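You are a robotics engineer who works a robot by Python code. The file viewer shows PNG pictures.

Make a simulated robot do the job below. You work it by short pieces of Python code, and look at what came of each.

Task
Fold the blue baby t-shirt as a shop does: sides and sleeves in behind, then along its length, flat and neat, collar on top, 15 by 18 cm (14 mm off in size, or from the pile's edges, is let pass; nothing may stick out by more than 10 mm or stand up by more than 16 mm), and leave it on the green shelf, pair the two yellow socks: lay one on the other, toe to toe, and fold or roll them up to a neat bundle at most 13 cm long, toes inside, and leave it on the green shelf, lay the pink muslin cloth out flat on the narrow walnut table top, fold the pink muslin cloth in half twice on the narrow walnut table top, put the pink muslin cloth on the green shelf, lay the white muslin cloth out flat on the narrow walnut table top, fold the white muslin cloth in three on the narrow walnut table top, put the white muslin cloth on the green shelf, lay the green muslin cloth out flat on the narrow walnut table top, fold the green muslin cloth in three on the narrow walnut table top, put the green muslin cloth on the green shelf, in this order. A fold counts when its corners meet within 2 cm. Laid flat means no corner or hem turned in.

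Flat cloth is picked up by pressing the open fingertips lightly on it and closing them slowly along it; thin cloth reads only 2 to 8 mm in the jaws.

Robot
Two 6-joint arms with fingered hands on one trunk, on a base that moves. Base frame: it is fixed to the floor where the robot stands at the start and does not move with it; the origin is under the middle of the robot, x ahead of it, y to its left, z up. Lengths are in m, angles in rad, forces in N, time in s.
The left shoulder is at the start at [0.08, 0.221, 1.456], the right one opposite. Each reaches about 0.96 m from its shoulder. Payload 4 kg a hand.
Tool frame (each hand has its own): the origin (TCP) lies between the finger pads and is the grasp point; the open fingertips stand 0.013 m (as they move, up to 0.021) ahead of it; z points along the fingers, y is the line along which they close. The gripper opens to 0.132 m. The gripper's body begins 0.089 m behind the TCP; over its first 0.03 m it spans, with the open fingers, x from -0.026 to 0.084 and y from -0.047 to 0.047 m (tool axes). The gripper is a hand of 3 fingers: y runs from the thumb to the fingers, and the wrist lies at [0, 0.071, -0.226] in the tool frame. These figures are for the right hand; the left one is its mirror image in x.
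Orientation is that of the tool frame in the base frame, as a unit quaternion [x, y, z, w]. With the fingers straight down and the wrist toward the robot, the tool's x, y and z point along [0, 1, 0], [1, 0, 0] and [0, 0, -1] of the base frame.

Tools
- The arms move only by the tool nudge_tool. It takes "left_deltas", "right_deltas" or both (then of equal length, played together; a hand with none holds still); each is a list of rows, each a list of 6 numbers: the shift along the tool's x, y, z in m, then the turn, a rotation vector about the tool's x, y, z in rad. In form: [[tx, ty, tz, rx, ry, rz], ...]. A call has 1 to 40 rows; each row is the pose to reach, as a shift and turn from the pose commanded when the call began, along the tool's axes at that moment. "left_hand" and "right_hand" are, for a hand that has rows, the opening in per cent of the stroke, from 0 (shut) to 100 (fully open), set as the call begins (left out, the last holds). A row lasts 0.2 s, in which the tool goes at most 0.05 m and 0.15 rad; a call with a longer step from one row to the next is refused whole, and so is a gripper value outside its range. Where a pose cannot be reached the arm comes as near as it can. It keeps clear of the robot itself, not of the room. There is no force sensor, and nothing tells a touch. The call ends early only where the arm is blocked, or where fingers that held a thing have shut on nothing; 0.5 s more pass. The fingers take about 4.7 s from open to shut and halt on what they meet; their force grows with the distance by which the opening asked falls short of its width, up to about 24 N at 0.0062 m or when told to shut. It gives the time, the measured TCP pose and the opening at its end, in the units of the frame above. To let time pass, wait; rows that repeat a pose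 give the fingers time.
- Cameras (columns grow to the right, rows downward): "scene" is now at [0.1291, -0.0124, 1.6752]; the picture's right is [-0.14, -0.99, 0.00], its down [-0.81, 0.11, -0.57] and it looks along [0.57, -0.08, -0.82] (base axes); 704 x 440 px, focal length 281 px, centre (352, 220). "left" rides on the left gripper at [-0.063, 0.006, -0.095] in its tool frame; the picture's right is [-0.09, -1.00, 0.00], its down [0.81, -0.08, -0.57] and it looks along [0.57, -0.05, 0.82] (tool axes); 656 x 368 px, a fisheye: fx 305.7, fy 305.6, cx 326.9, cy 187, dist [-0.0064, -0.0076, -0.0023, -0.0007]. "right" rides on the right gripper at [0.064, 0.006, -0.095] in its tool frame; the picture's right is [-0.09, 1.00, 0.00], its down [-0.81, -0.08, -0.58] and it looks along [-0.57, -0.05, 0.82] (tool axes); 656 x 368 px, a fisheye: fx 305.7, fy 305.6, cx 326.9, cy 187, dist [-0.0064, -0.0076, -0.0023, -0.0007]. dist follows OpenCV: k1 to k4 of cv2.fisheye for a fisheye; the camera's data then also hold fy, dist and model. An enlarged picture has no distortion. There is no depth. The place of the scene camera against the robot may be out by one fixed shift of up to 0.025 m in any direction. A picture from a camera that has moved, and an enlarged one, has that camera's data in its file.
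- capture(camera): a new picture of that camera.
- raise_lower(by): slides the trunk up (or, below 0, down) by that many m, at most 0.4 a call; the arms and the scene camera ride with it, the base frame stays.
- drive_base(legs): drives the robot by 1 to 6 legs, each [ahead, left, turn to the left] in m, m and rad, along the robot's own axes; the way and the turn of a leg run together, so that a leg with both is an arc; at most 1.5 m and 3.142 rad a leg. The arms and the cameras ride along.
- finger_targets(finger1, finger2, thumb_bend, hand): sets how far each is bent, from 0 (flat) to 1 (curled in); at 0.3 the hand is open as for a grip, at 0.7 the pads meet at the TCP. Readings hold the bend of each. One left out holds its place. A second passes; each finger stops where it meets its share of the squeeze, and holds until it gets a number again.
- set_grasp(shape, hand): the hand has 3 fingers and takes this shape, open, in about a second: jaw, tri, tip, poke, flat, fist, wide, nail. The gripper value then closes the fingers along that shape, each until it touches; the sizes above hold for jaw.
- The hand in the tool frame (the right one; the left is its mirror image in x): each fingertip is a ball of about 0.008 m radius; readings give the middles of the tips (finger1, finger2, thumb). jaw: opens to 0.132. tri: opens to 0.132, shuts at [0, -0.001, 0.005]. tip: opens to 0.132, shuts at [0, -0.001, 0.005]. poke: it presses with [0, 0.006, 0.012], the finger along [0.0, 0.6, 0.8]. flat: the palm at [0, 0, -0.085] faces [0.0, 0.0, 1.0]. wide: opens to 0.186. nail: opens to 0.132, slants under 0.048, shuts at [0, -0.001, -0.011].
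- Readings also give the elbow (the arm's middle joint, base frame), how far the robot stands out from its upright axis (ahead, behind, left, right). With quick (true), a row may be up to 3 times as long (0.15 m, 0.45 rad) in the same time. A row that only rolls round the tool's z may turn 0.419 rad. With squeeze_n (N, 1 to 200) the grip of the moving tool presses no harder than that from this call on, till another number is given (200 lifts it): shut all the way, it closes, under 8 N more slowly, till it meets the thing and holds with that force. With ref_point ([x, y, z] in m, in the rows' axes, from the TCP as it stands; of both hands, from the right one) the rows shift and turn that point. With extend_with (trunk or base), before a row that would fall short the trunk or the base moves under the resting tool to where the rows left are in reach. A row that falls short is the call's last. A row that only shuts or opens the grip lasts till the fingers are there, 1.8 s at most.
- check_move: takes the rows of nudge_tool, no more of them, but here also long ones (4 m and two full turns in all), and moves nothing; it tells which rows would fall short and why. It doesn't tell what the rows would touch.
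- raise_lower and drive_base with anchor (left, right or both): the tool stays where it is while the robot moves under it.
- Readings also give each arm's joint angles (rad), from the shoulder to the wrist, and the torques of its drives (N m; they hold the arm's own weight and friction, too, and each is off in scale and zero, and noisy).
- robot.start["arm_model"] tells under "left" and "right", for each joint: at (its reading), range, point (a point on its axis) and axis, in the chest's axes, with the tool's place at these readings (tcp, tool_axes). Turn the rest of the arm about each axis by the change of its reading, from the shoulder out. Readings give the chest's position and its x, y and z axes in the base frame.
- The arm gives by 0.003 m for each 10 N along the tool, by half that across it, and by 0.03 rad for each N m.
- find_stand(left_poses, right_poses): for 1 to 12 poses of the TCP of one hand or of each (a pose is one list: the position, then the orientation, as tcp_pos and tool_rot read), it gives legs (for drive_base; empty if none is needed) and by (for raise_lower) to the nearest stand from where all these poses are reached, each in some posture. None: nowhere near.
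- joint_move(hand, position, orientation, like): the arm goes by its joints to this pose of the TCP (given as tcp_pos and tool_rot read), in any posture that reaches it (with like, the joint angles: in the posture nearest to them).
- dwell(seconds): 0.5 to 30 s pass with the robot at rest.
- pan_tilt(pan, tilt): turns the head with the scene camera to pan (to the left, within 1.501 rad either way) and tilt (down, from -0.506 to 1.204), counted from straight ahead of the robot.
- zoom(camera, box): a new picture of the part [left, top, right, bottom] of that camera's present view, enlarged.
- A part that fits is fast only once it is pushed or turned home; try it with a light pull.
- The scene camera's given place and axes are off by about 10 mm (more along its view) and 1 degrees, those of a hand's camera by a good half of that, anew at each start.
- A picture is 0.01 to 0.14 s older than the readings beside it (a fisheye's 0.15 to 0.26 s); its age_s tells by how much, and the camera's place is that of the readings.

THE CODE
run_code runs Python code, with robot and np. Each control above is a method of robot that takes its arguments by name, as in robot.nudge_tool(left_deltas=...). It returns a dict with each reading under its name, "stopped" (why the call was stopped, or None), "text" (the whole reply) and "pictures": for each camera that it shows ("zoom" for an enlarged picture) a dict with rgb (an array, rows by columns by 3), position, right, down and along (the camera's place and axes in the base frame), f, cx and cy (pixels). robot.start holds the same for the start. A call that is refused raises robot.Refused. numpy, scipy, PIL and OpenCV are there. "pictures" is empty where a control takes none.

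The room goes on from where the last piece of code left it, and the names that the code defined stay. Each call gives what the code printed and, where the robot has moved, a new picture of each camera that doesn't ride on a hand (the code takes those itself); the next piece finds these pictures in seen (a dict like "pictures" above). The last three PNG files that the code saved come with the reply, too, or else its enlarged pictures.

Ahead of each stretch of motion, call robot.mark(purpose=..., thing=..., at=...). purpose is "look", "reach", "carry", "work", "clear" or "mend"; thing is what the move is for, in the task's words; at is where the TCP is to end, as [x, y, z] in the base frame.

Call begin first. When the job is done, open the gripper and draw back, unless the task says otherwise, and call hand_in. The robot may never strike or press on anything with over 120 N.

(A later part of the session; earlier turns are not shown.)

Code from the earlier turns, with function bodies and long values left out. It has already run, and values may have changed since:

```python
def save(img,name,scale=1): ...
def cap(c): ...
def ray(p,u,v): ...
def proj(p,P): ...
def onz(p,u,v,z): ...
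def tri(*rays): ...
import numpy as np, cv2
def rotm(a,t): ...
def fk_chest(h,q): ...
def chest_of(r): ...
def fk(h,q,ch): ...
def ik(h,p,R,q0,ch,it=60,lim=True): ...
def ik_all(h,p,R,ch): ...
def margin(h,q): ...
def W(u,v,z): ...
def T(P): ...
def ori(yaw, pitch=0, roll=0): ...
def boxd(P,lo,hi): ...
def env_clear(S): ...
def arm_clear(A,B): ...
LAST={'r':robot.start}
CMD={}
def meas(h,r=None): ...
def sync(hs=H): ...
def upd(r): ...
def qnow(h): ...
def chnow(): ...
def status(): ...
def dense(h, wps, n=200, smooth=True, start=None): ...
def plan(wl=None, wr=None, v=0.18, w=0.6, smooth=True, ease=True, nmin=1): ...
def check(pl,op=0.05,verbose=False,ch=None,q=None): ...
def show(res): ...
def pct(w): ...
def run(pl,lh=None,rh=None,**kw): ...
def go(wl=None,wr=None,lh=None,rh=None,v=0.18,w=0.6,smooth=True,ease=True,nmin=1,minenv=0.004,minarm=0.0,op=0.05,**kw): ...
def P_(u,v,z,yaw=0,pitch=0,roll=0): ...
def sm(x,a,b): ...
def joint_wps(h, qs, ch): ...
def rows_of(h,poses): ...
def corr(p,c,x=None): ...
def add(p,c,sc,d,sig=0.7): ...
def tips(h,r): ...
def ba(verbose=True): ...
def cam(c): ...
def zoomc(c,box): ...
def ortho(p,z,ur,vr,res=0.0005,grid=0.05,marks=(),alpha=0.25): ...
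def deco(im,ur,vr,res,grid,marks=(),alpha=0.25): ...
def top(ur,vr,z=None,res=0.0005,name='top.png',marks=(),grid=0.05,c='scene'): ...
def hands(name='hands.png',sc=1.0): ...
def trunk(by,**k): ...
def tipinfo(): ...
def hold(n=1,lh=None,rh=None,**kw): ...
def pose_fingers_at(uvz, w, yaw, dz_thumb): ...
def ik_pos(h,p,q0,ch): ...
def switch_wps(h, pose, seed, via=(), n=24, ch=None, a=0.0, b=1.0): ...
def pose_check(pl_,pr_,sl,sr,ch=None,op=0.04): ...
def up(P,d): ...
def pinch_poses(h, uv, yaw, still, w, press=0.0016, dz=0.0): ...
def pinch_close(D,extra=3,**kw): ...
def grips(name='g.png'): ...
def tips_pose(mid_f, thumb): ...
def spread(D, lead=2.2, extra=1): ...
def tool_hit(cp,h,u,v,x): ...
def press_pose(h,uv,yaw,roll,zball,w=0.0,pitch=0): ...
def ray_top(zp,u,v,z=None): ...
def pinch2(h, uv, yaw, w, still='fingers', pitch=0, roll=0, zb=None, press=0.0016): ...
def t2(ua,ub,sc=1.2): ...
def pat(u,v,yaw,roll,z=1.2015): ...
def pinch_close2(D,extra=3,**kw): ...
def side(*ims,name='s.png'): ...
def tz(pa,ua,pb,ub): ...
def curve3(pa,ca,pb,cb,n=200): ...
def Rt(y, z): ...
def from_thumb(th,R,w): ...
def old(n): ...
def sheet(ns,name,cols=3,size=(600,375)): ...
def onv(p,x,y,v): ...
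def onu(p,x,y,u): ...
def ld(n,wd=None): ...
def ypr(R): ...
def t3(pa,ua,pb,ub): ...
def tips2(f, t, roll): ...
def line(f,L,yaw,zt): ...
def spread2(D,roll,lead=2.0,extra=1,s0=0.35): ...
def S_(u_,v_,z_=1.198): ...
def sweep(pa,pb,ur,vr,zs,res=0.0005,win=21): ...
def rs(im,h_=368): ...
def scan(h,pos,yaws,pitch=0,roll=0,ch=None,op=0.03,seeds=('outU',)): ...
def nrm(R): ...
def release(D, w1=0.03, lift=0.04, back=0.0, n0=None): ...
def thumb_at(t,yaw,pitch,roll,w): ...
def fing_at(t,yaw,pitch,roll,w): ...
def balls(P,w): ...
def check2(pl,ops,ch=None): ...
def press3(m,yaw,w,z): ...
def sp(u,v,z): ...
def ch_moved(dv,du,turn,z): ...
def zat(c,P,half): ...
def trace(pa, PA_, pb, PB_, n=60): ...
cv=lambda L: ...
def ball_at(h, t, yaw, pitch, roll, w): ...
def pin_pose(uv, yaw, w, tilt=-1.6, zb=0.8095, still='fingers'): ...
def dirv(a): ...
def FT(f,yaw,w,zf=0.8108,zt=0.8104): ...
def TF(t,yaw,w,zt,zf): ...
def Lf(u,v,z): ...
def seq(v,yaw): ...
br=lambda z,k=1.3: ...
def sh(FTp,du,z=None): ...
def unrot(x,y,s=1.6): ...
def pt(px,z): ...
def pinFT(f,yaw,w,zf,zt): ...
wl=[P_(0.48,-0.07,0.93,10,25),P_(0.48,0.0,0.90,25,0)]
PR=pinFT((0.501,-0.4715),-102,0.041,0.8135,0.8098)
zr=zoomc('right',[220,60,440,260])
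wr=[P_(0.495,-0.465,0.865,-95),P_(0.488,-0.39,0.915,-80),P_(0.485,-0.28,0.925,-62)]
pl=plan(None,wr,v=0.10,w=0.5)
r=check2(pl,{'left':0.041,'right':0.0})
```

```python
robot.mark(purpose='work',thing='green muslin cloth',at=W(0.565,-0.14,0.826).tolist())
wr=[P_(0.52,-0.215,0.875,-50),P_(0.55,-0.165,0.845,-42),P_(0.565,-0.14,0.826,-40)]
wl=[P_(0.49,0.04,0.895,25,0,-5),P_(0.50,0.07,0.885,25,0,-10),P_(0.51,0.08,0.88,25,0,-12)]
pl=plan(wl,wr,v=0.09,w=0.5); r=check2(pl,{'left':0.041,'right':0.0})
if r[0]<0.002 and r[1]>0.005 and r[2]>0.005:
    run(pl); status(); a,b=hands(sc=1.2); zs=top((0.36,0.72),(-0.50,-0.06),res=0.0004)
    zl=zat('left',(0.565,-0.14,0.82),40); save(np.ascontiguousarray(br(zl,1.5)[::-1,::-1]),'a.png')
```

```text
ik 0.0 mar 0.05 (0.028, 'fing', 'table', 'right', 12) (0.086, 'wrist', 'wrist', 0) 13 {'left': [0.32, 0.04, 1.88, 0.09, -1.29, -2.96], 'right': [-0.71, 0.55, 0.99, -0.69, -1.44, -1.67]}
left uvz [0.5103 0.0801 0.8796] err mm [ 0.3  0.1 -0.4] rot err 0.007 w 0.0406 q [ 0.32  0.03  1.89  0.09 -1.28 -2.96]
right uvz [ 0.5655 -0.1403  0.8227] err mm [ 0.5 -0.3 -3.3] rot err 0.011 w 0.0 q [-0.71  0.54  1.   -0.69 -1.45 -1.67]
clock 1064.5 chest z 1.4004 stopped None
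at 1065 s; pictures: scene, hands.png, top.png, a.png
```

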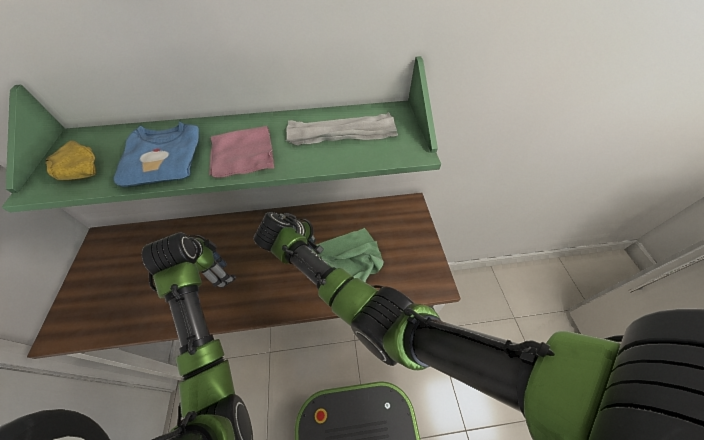

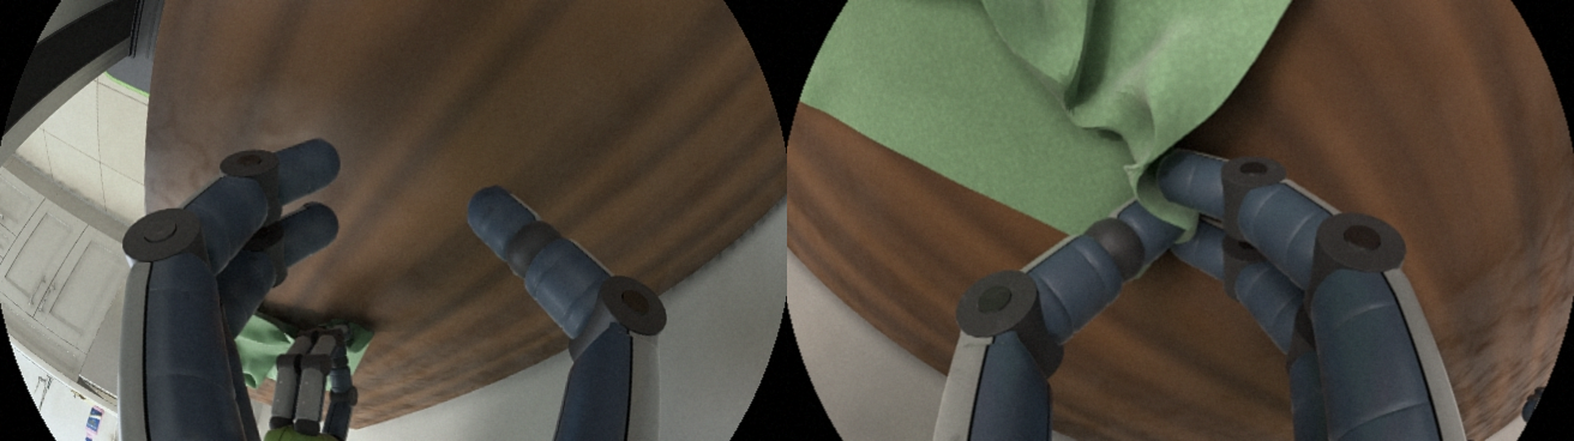

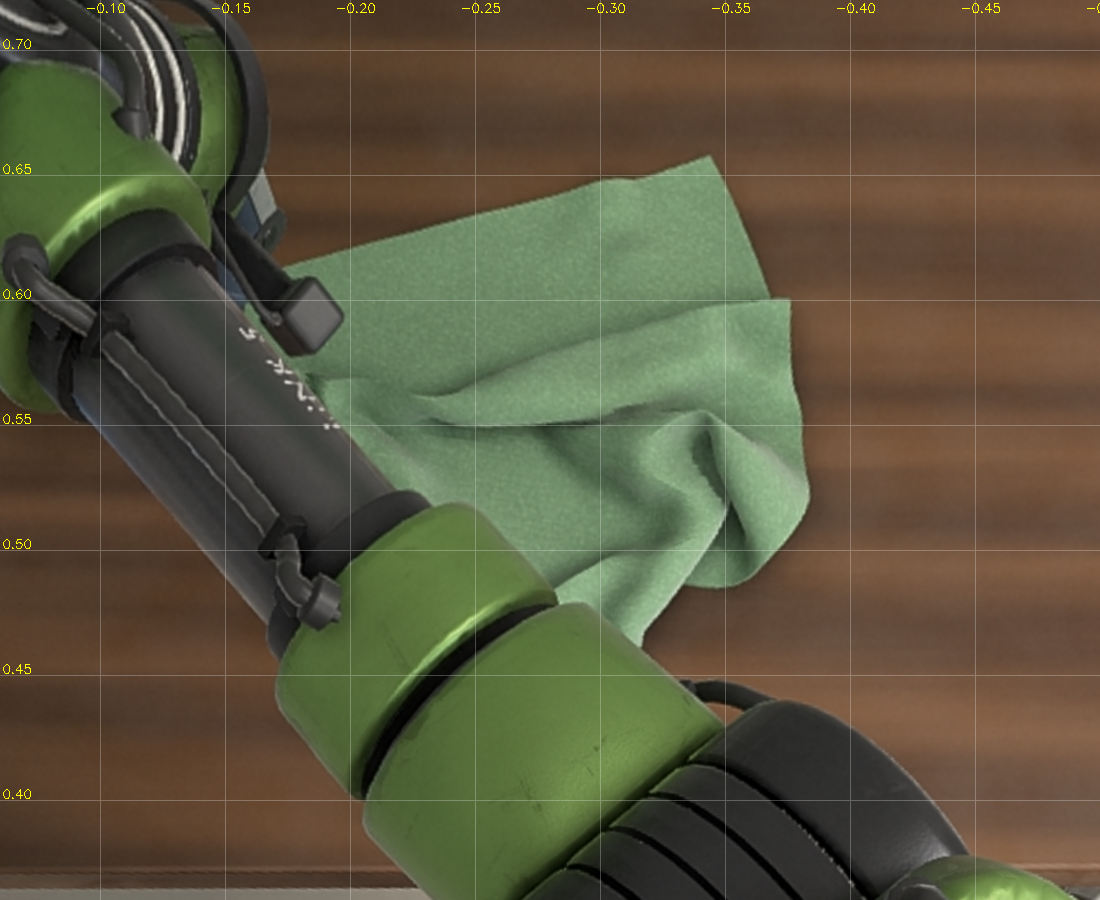

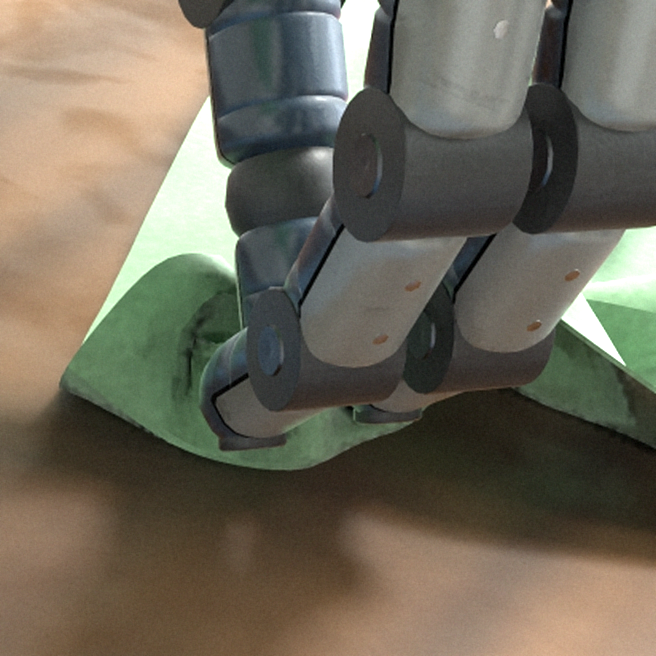

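```python
robot.mark(purpose='clear',thing='green muslin cloth',at=W(0.55,-0.08,0.85).tolist())
print(balls(CMD['right'],0.0))
def TP(t,yaw,w,dzf):
    F,Tt=TF(t[:2],yaw,w,t[2],t[2]+dzf);return tips2(F,Tt,0)[0]
rows=[TP((0.572,-0.146,0.821),-40,0.006,0.0),TP((0.573,-0.146,0.819),-40,0.011,0.001),TP((0.574,-0.145,0.8175),-39,0.017,0.002),TP((0.575,-0.143,0.8165),-38,0.022,0.003),
      TP((0.576,-0.137,0.816),-37,0.028,0.004),TP((0.576,-0.129,0.8158),-36,0.033,0.005),TP((0.576,-0.120,0.8156),-35,0.039,0.006),TP((0.575,-0.111,0.8155),-34,0.043,0.006),
      TP((0.574,-0.102,0.8155),-33,0.043,0.006),TP((0.573,-0.094,0.8155),-32,0.043,0.006),TP((0.572,-0.088,0.818),-31,0.043,0.005),TP((0.572,-0.088,0.832),-30,0.043,0.003),TP((0.573,-0.095,0.85),-29,0.043,0.0)]
pl={'right':rows}; r=check2(pl,{'left':0.041,'right':0.043})
if r[0]<0.002 and r[1]>0.005 and r[2]>0.003:
    run(pl,None,0.043); status(); a,b=hands(sc=1.2)
    save(ortho(b,0.806,(0.50,0.66),(-0.22,-0.04),res=0.0002,grid=0.02),'b.png')
```

```text
[[0.5512, -0.1441, 0.821], [0.5666, -0.1257, 0.821], [0.5719, -0.1458, 0.822]]
ik 0.0 mar 0.56 (0.024, 'thumb', 'table', 'right', 4) (0.049, 'wrist', 'wrist', 12) 13 {'right': [-0.79, 0.59, 1.01, -0.66, -1.43, -1.8]}
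left uvz [0.51   0.0798 0.8798] err mm [ 0.  -0.2 -0.2] rot err 0.007 w 0.0406 q [ 0.32  0.03  1.89  0.09 -1.28 -2.95]
right uvz [ 0.5469 -0.0805  0.8514] err mm [ 0.5 -0.2 -3.1] rot err 0.008 w 0.0427 q [-0.8   0.59  1.   -0.66 -1.43 -1.79]
clock 1067.6 chest z 1.4004 stopped None
at 1068 s; pictures: scene, hands.png, b.png
```

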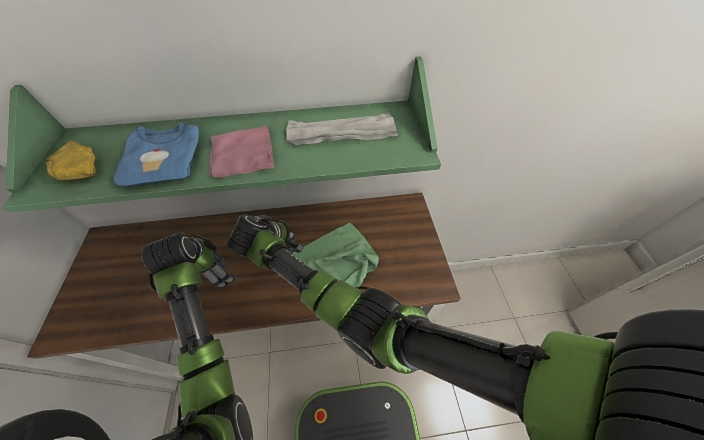

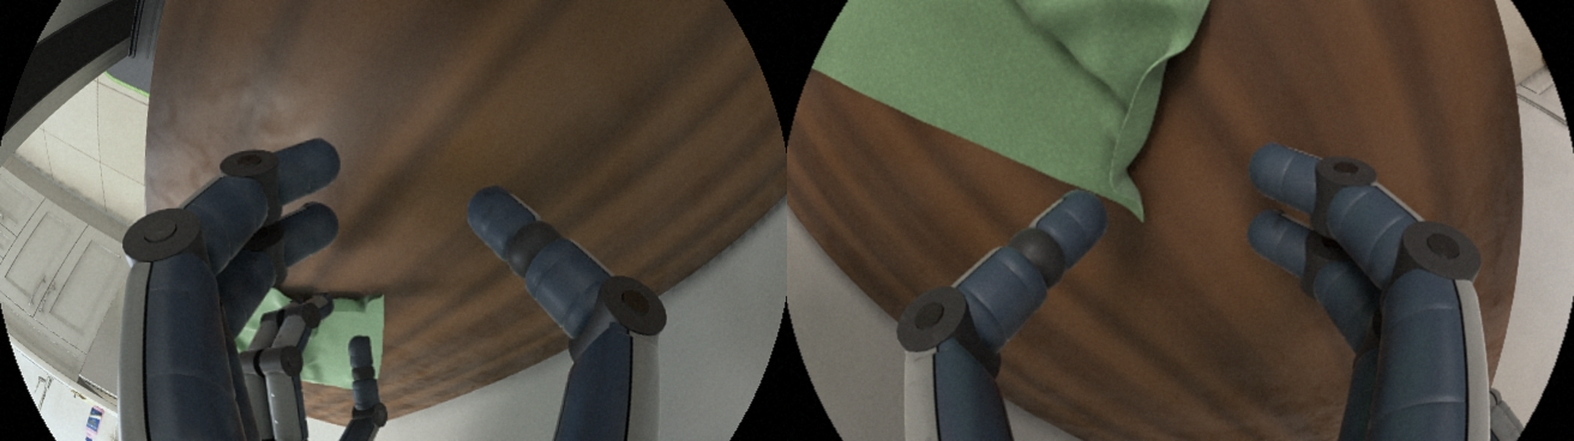

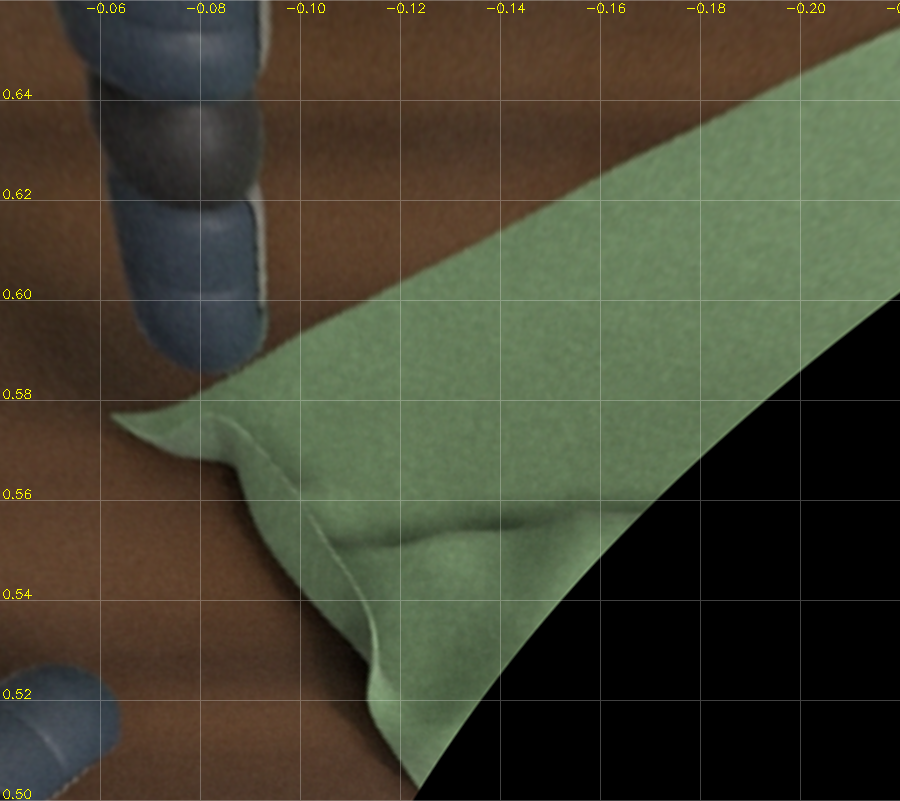

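```python
PL=pin_pose((0.533,-0.134),27,0.043,tilt=-1.6,zb=0.8108)
PR=pin_pose((0.613,-0.285),8,0.043,tilt=-1.6,zb=0.8112)
robot.mark(purpose='reach',thing='green muslin cloth',at=PL[0][0].tolist())
wr=[P_(0.60,-0.19,0.862,-10),up(PR[0],0.036)]
wl=[P_(0.525,0.02,0.868,26,0,-7),up(PL[0],0.038)]
pl=plan(wl,wr,v=0.15,w=0.6); r=check2(pl,{'left':0.043,'right':0.043})
if r[0]<0.002 and r[1]>0.005 and r[2]>0.003:
    run(pl,0.043,None); status(); a,b=hands(sc=1.2)
    ia=ortho(a,0.806,(0.49,0.63),(-0.18,-0.04),res=0.0002,grid=0.02,marks=balls(PL[0],0.043))
    ib=ortho(b,0.806,(0.58,0.72),(-0.36,-0.22),res=0.0002,grid=0.02,marks=balls(PR[0],0.043))
    side(ia,ib)
```

```text
ik 0.0 mar 0.06 (0.023, 'wrist', 'shelf', 'right', 5) (0.054, 'wrist', 'wrist', 0) 11 {'left': [-0.29, 0.17, 1.64, -0.46, -1.31, -2.38], 'right': [-0.33, 0.41, 1.29, -0.14, -1.05, -2.91]}
left uvz [ 0.5602 -0.1206  0.8528] err mm [ 0.3 -0.2 -0.2] rot err 0.001 w 0.0422 q [-0.3   0.16  1.65 -0.46 -1.32 -2.38]
right uvz [ 0.6424 -0.2824  0.8488] err mm [-0.4 -1.6 -2.6] rot err 0.005 w 0.0427 q [-0.34  0.4   1.31 -0.15 -1.05 -2.9 ]
clock 1071.0 chest z 1.4004 stopped None
at 1071 s; pictures: scene, hands.png, s.png
```

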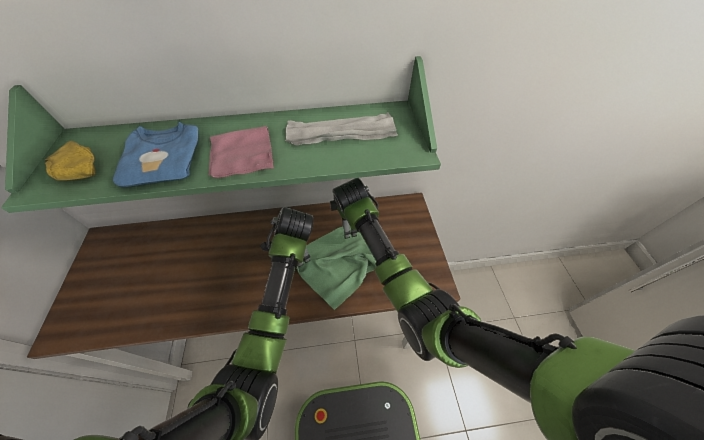

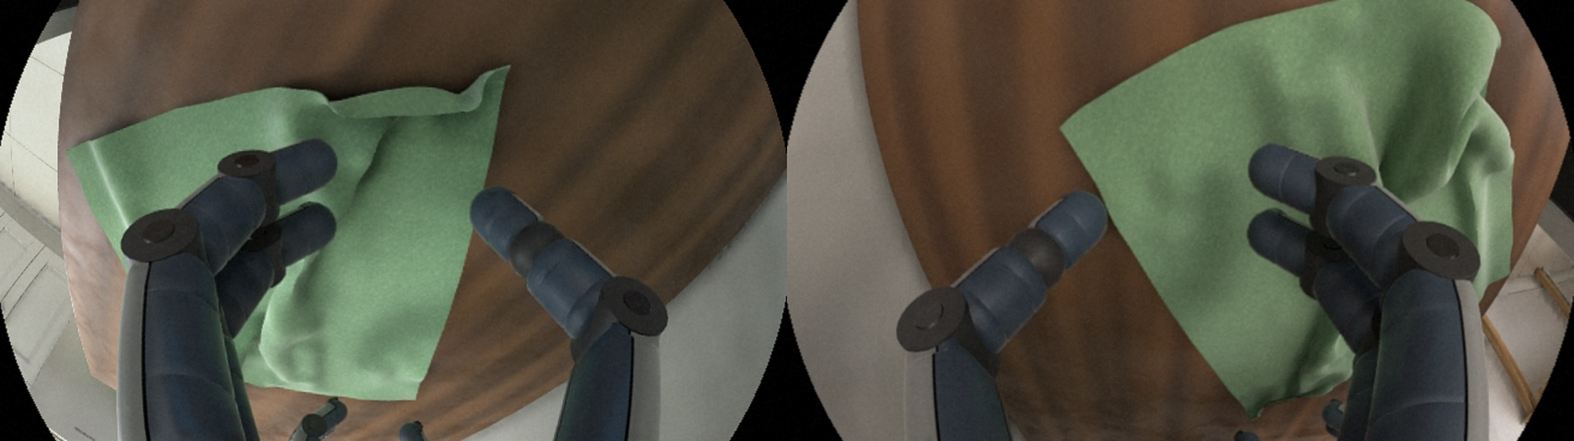

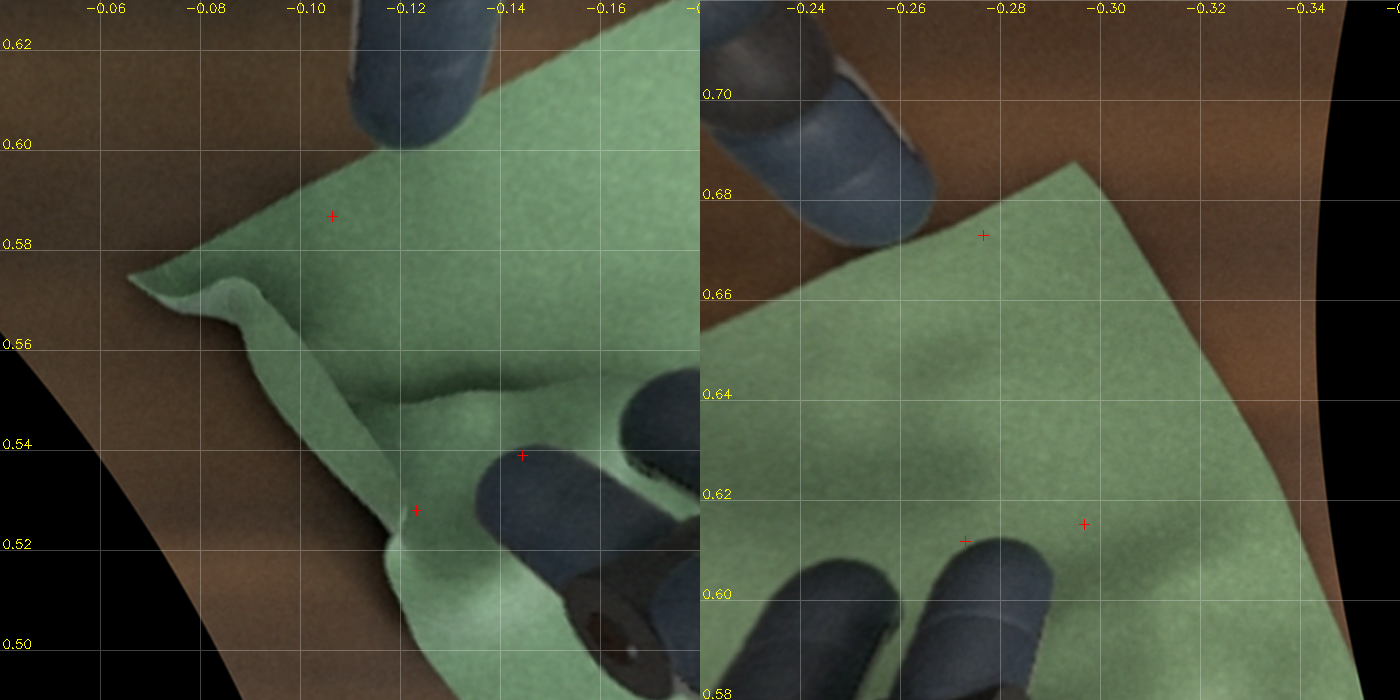

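```python
PL=pin_pose((0.535,-0.137),27,0.043,tilt=-1.6,zb=0.8106)
PR=pin_pose((0.607,-0.286),10,0.043,tilt=-1.6,zb=0.8122)
robot.mark(purpose='reach',thing='green muslin cloth',at=PL[1][0].tolist())
pl=plan([up(PL[0],0.01),PL[0]],[up(PR[0],0.01),PR[0]],v=0.05); r=check2(pl,{'left':0.043,'right':0.043})
print(check2({'left':[PL[1]],'right':[PR[1]]},{'left':0.0,'right':0.0}))
if r[0]<0.002 and r[1]>0.005 and r[2]>0.003:
    run(pl); status(); tipinfo(); a,b=hands(sc=1.2)
```

```text
ik 0.0 mar 0.06 (0.018, 'fing', 'table', 'left', 5) (0.05, 'wrist', 'wrist', 2) 6 {'left': [-0.3, 0.17, 1.53, -0.48, -1.22, -2.32], 'right': [-0.34, 0.39, 1.22, -0.13, -0.95, -2.94]}
ik 0.0 mar 0.07 (0.018, 'fing', 'table', 'left', 0) (0.043, 'wrist', 'wrist', 0) 1 {'left': [-0.34, 0.12, 1.59, -0.49, -1.25, -2.29], 'right': [-0.34, 0.32, 1.33, -0.13, -0.99, -2.93]}
(np.float64(7.93708529940346e-06), 0.018, 0.043)
left uvz [ 0.5628 -0.1235  0.8158] err mm [ 1.  -0.2  1. ] rot err 0.002 w 0.0422 q [-0.3   0.16  1.54 -0.48 -1.22 -2.32]
right uvz [ 0.637  -0.2821  0.8162] err mm [ 0.4 -1.3 -0.2] rot err 0.006 w 0.0427 q [-0.34  0.38  1.23 -0.13 -0.96 -2.93]
clock 1072.4 chest z 1.4006 stopped None
left tips uvz [[0.5307, -0.1256, 0.8119], [0.5415, -0.1476, 0.8116], [0.5894, -0.1093, 0.8116]] bend [0.57, 0.57, 0.57] tq [0.46, 10.91, -0.2, 7.57, -0.31, 0.23, -0.06]
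right tips uvz [[0.61, -0.2986, 0.8125], [0.6054, -0.2755, 0.8117], [0.6667, -0.2769, 0.8115]] bend [0.57, 0.57, 0.57] tq [-1.2, 15.61, 0.03, 7.02, -0.04, 0.15, -0.05]
at 1072 s; pictures: scene, hands.png
```

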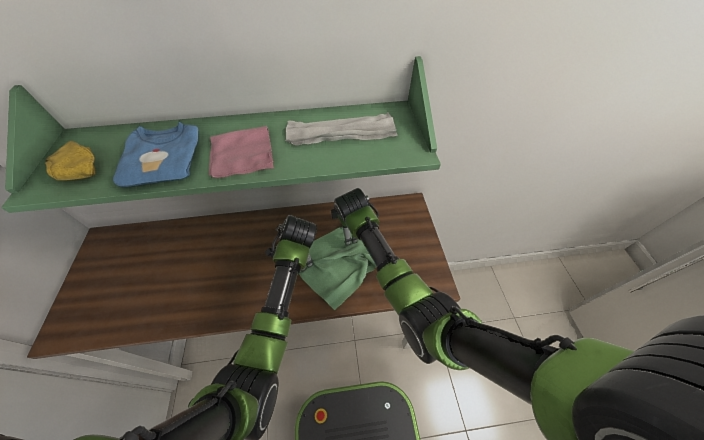

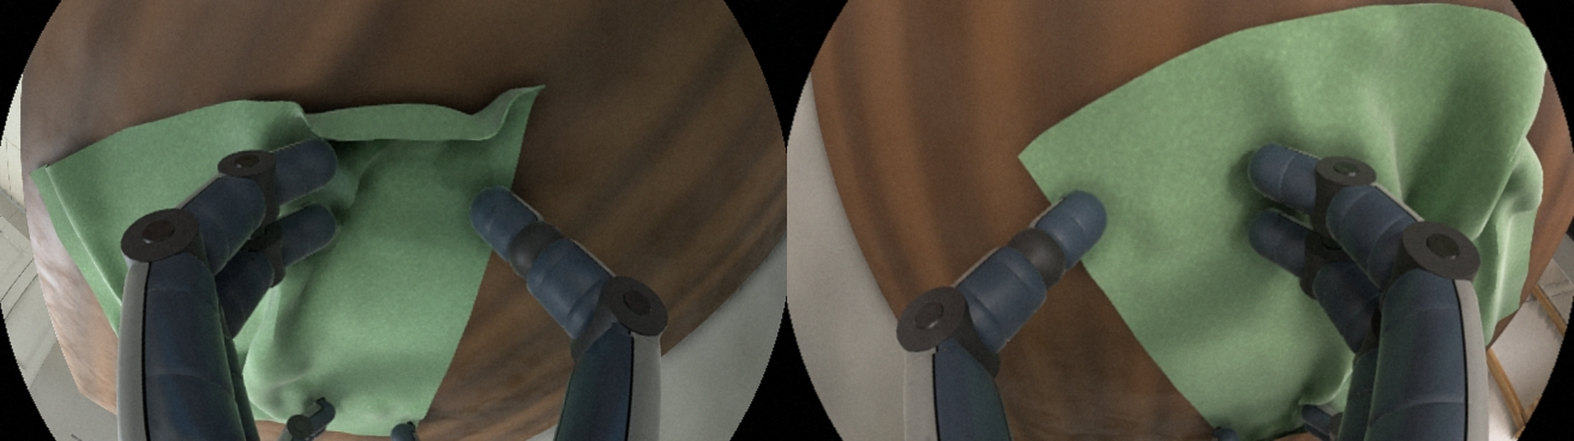

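```python
PL=pin_pose((0.535,-0.137),27,0.043,tilt=-1.6,zb=0.8103)
PR=pin_pose((0.607,-0.286),10,0.043,tilt=-1.6,zb=0.8118)
pinch_close({'left':PL,'right':PR},extra=3); print(LAST['r']['left_bend'],LAST['r']['right_bend'])
grips()
vl,vr=-0.148,-0.312
robot.mark(purpose='work',thing='green muslin cloth',at=W(0.325,vl,0.965).tolist())
wl=[P_(0.50,-0.138,0.865,18),P_(0.435,-0.145,0.95,10),P_(0.40,vl,1.0,5)]
wr=[P_(0.545,-0.295,0.865,0),P_(0.455,-0.307,0.95,-8),P_(0.40,vr,1.0,-12)]
pl=plan(wl,wr,v=0.13,w=0.6); r=check2(pl,{'left':0.0,'right':0.0})
```

```text
[0.71, 0.71, 0.7] [0.72, 0.73, 0.69]
ik 0.0 mar 0.09 (0.021, 'fing', 'table', 'left', 0) (0.034, 'wrist', 'wrist', 5) 13 {'left': [-0.48, -0.09, 2.4, -0.35, -1.68, -2.73], 'right': [-0.59, -0.04, 2.35, -0.49, -1.76, -2.57]}
at 1075 s; pictures: scene, g.png
```

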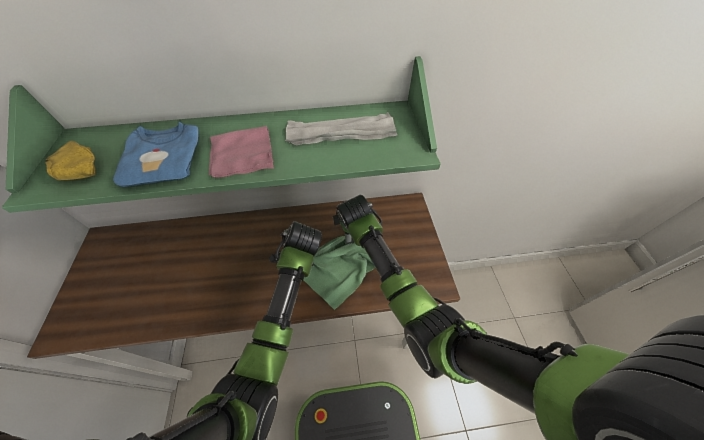

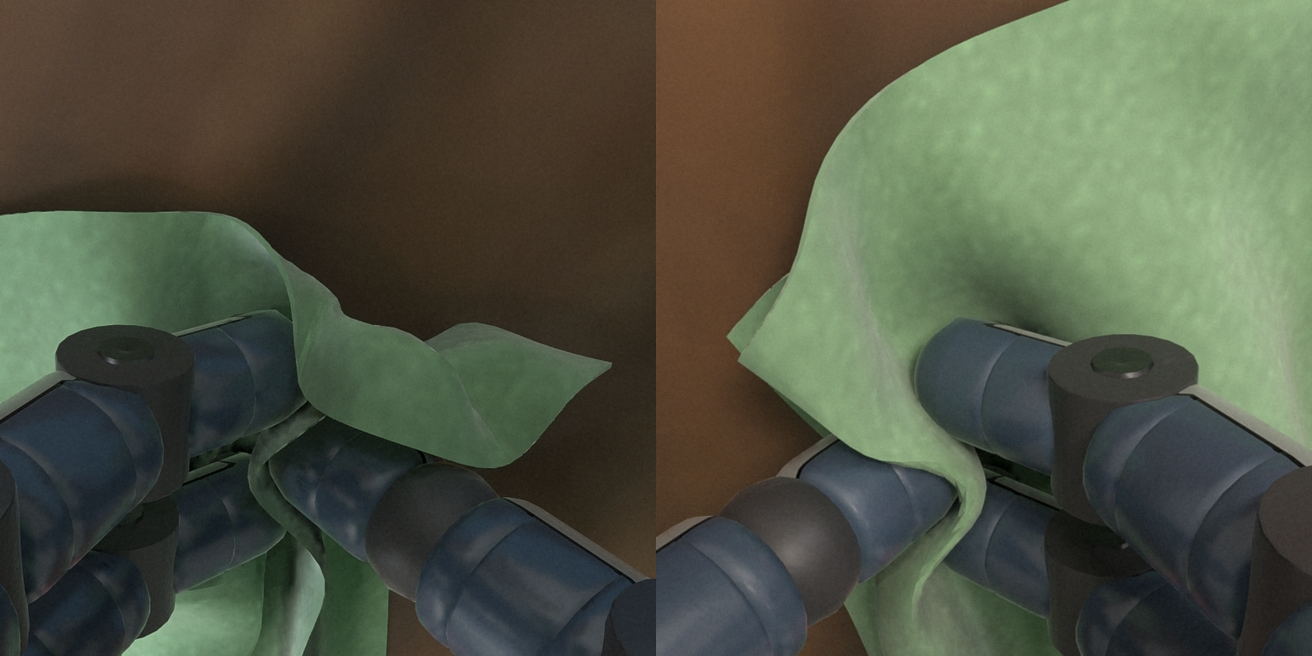

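```python
wl=[P_(0.50,-0.138,0.865,18),P_(0.435,-0.145,0.95,10),P_(0.37,vl,1.005,5),P_(0.327,vl,0.965,4)]
wr=[P_(0.545,-0.295,0.865,0),P_(0.455,-0.307,0.95,-8),P_(0.37,vr,1.005,-12),P_(0.327,vr,0.965,-13)]
pl=plan(wl,wr,v=0.15,w=0.6); r=check2(pl,{'left':0.0,'right':0.0})
if r[0]<0.002 and r[1]>0.005 and r[2]>0.003:
    run(pl); status(); a,b=hands(sc=1.2); z=zoomc('scene',[250,230,420,400]); save(z['rgb'],'a.png')
```

```text
ik 0.0 mar 0.06 (0.022, 'fing', 'table', 'left', 0) (0.034, 'wrist', 'wrist', 4) 15 {'left': [-0.63, -0.33, 2.49, -0.42, -1.58, -2.58], 'right': [-0.76, -0.25, 2.43, -0.58, -1.72, -2.37]}
left uvz [ 0.3274 -0.1489  0.9642] err mm [ 0.4 -0.9 -0.8] rot err 0.006 w 0.0 q [-0.64 -0.34  2.49 -0.44 -1.59 -2.57]
right uvz [ 0.3269 -0.3115  0.9636] err mm [-0.1  0.5 -1.4] rot err 0.008 w 0.0 q [-0.77 -0.26  2.43 -0.58 -1.72 -2.36]
clock 1078.8 chest z 1.4004 stopped None
at 1080 s; pictures: scene, hands.png, a.png
```

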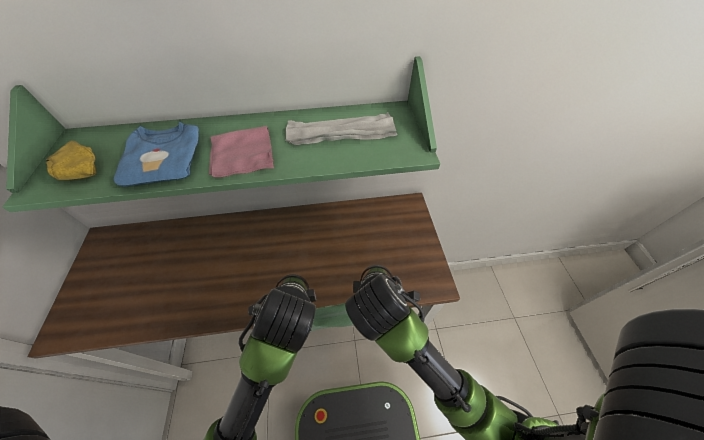

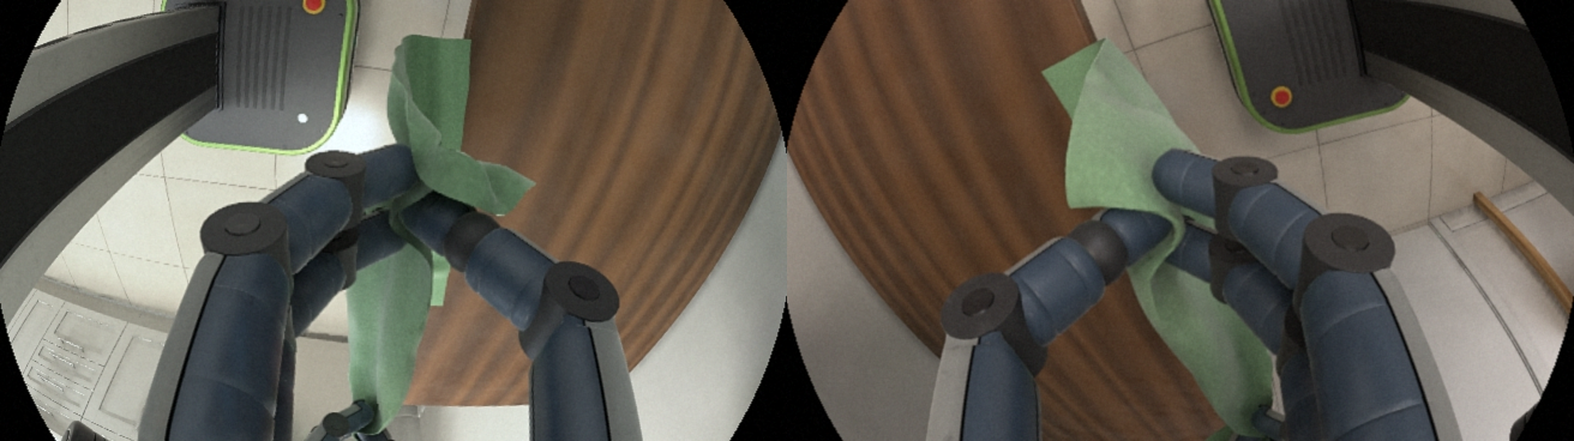

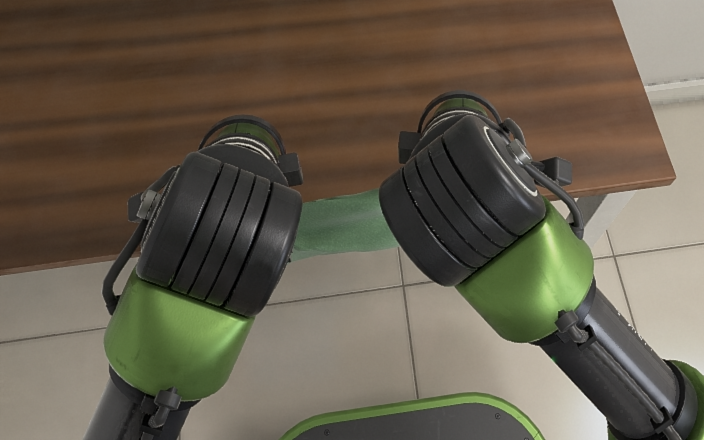

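```python
wl=[P_(0.316,vl,0.93,4),P_(0.322,vl,0.885,4)];wr=[P_(0.316,vr,0.93,-13),P_(0.322,vr,0.885,-13)]
pl=plan(wl,wr,v=0.12); r=check2(pl,{'left':0.0,'right':0.0})
if r[0]<0.002 and r[1]>0.005 and r[2]>0.003:
    run(pl); status(); a,b=hands(sc=1.2)
```

```text
ik 0.0 mar 0.09 (0.094, 'thumb', 'table', 'left', 5) (0.037, 'wrist', 'wrist', 0) 6 {'left': [-0.64, -0.43, 2.3, -0.44, -1.33, -2.45], 'right': [-0.77, -0.35, 2.25, -0.57, -1.49, -2.21]}
left uvz [ 0.3222 -0.1482  0.8838] err mm [ 0.2 -0.2 -1.2] rot err 0.005 w 0.0 q [-0.66 -0.44  2.31 -0.46 -1.34 -2.44]
right uvz [ 0.3214 -0.3121  0.884 ] err mm [-0.6 -0.1 -1. ] rot err 0.008 w 0.0 q [-0.78 -0.35  2.25 -0.58 -1.5  -2.2 ]
clock 1083.9 chest z 1.4004 stopped None
at 1084 s; pictures: scene, hands.png
```

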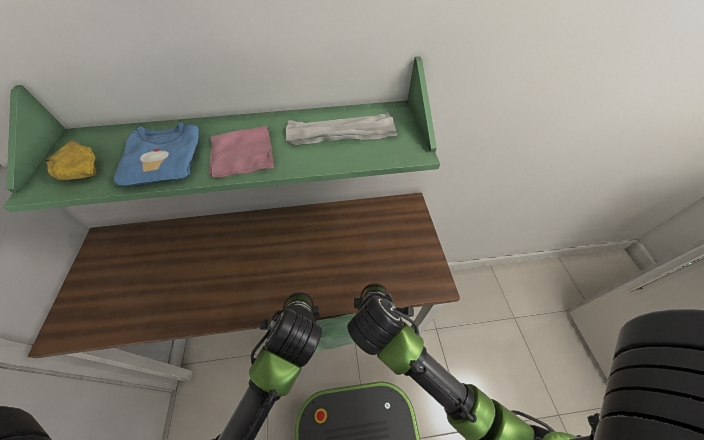

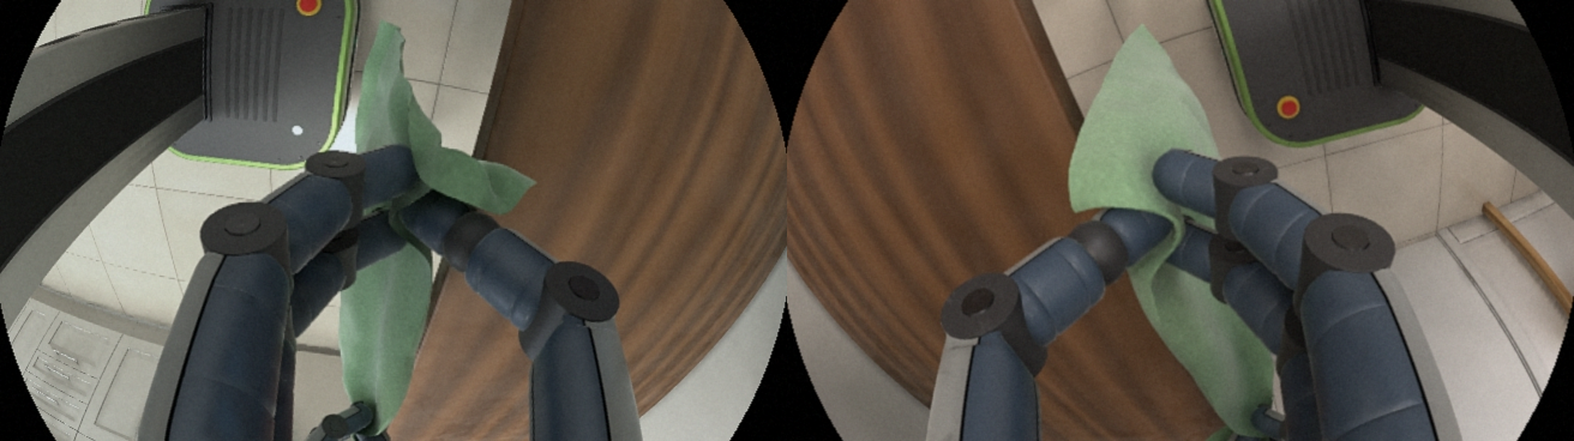

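```python
robot.mark(purpose='work',thing='green muslin cloth',at=W(0.605,vl,0.85).tolist())
pts=[(0.365,0.866),(0.43,0.854),(0.52,0.852),(0.605,0.852)]
wl=[P_(u,vl,z,4) for u,z in pts];wr=[P_(u,vr,z,-13) for u,z in pts]
pl=plan(wl,wr,v=0.11); r=check2(pl,{'left':0.0,'right':0.0})
if r[0]<0.002 and r[1]>0.002 and r[2]>0.005:
    run(pl); status(); a,b=hands(sc=1.2); zs=top((0.33,0.70),(-0.42,-0.04),res=0.0004)
```

```text
ik 0.0 mar 0.24 (0.034, 'wrist', 'shelf', 'right', 15) (0.036, 'wrist', 'wrist', 10) 16 {'left': [-0.28, 0.26, 1.51, -0.24, -1.11, -2.76], 'right': [-0.35, 0.29, 1.46, -0.39, -1.17, -2.51]}
left uvz [ 0.6057 -0.1479  0.8515] err mm [ 0.7  0.1 -0.5] rot err 0.007 w 0.0 q [-0.28  0.24  1.53 -0.26 -1.12 -2.76]
right uvz [ 0.6048 -0.313   0.8498] err mm [-0.2 -1.  -2.2] rot err 0.008 w 0.0 q [-0.36  0.28  1.48 -0.4  -1.18 -2.51]
clock 1088.0 chest z 1.4004 stopped None
at 1089 s; pictures: scene, hands.png, top.png
```

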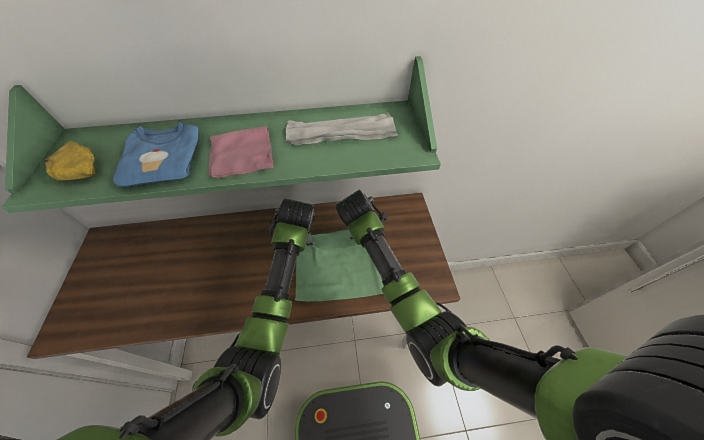

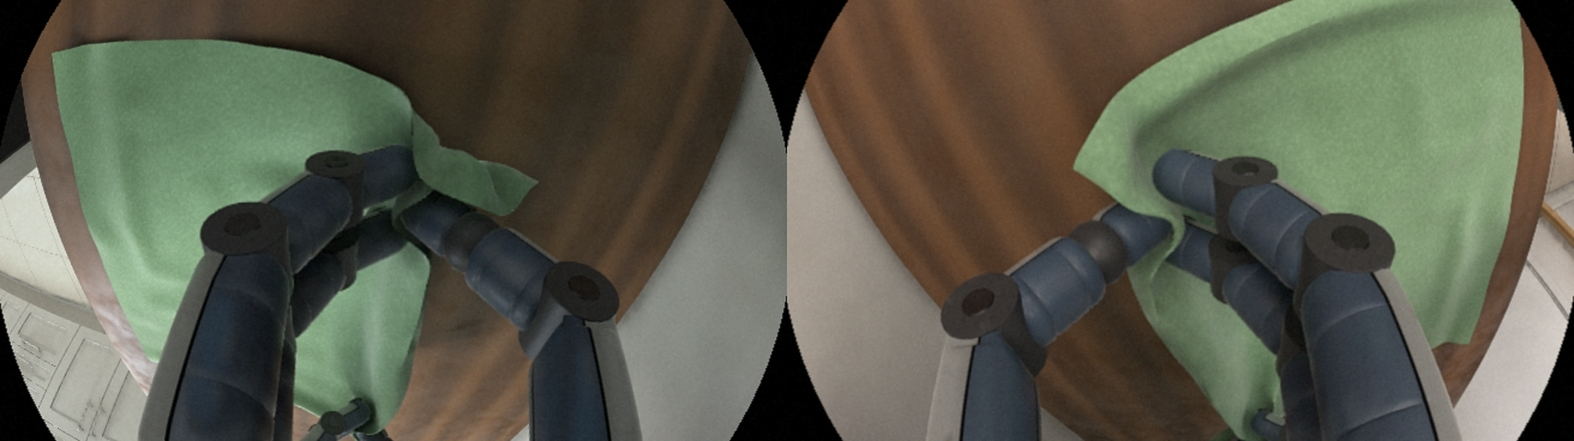

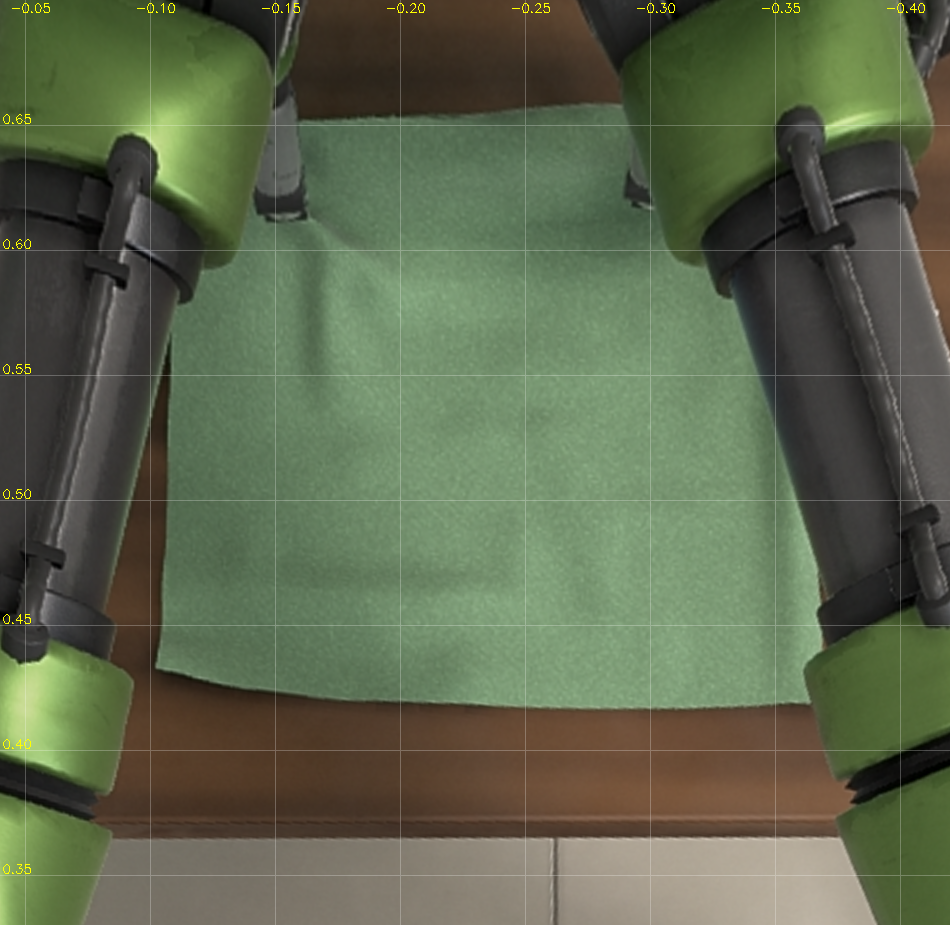

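```python
za=zoomc('left',[280,190,400,368]);zb=zoomc('right',[260,190,420,368]); side(br(za,1.5),br(zb,1.3),name='a.png')
```

```text
at 1092 s; pictures: a.png
```

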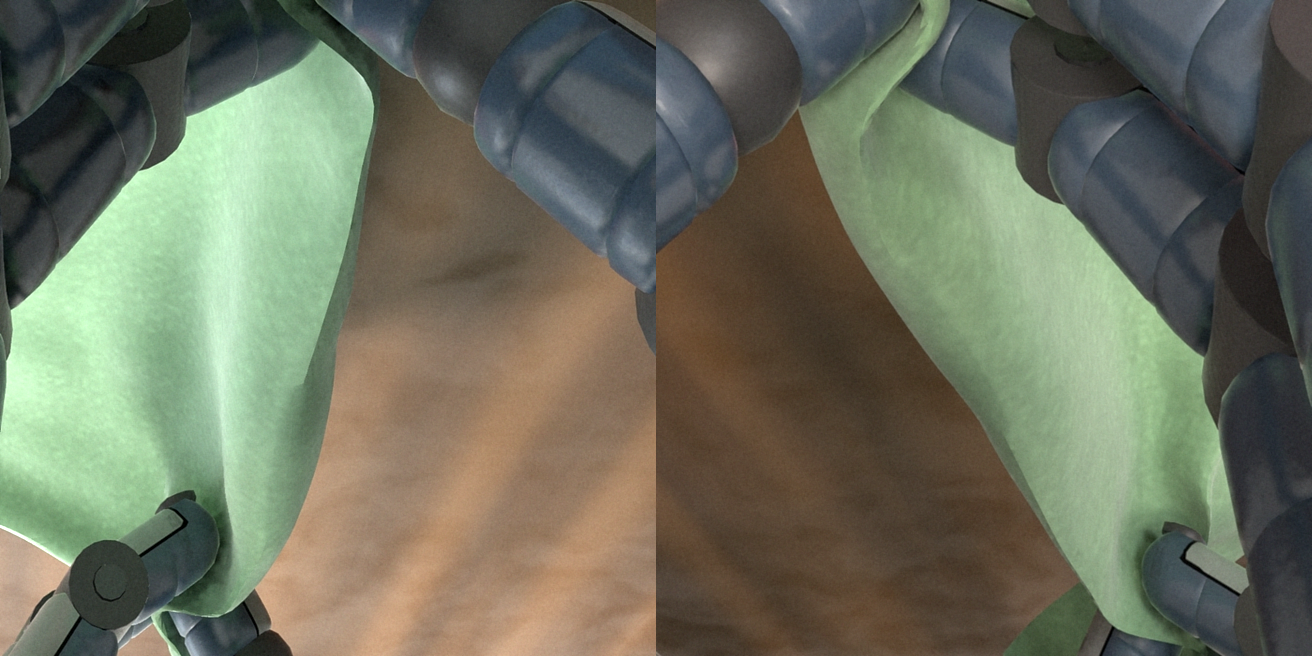

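```python
fl=np.array([0.571,vl]);fr=np.array([0.572,vr+0.001])
A_l=pin_pose(fl,4,0.0,tilt=-1.5,zb=0.8112)[1];A_r=pin_pose(fr,-13,0.0,tilt=-1.5,zb=0.8122)[1]
robot.mark(purpose='work',thing='green muslin cloth',at=A_l[0].tolist())
pts=[(0.610,0.848,14),(0.602,0.835,16),(0.586,0.824,9)]
wl=[P_(u,vl,z,4,p) for u,z,p in pts]+[A_l];wr=[P_(u,vr,z,-13,p) for u,z,p in pts]+[A_r]
go(wl,wr,v=0.05,w=0.4,op=0.0); status()
a,b=hands(sc=1.2); zs=top((0.38,0.70),(-0.42,-0.04),res=0.0004)
```

```text
left uvz [ 0.5783 -0.1477  0.8168] err mm [ 1.2 -0.2  0.8] rot err 0.005 w 0.0 q [-0.3   0.18  1.52 -0.26 -1.07 -2.73]
right uvz [ 0.5781 -0.3136  0.8168] err mm [ 0.2 -1.2 -0.2] rot err 0.008 w 0.0 q [-0.37  0.22  1.47 -0.41 -1.14 -2.47]
clock 1094.2 chest z 1.4005 stopped None
at 1094 s; pictures: scene, hands.png, top.png
```

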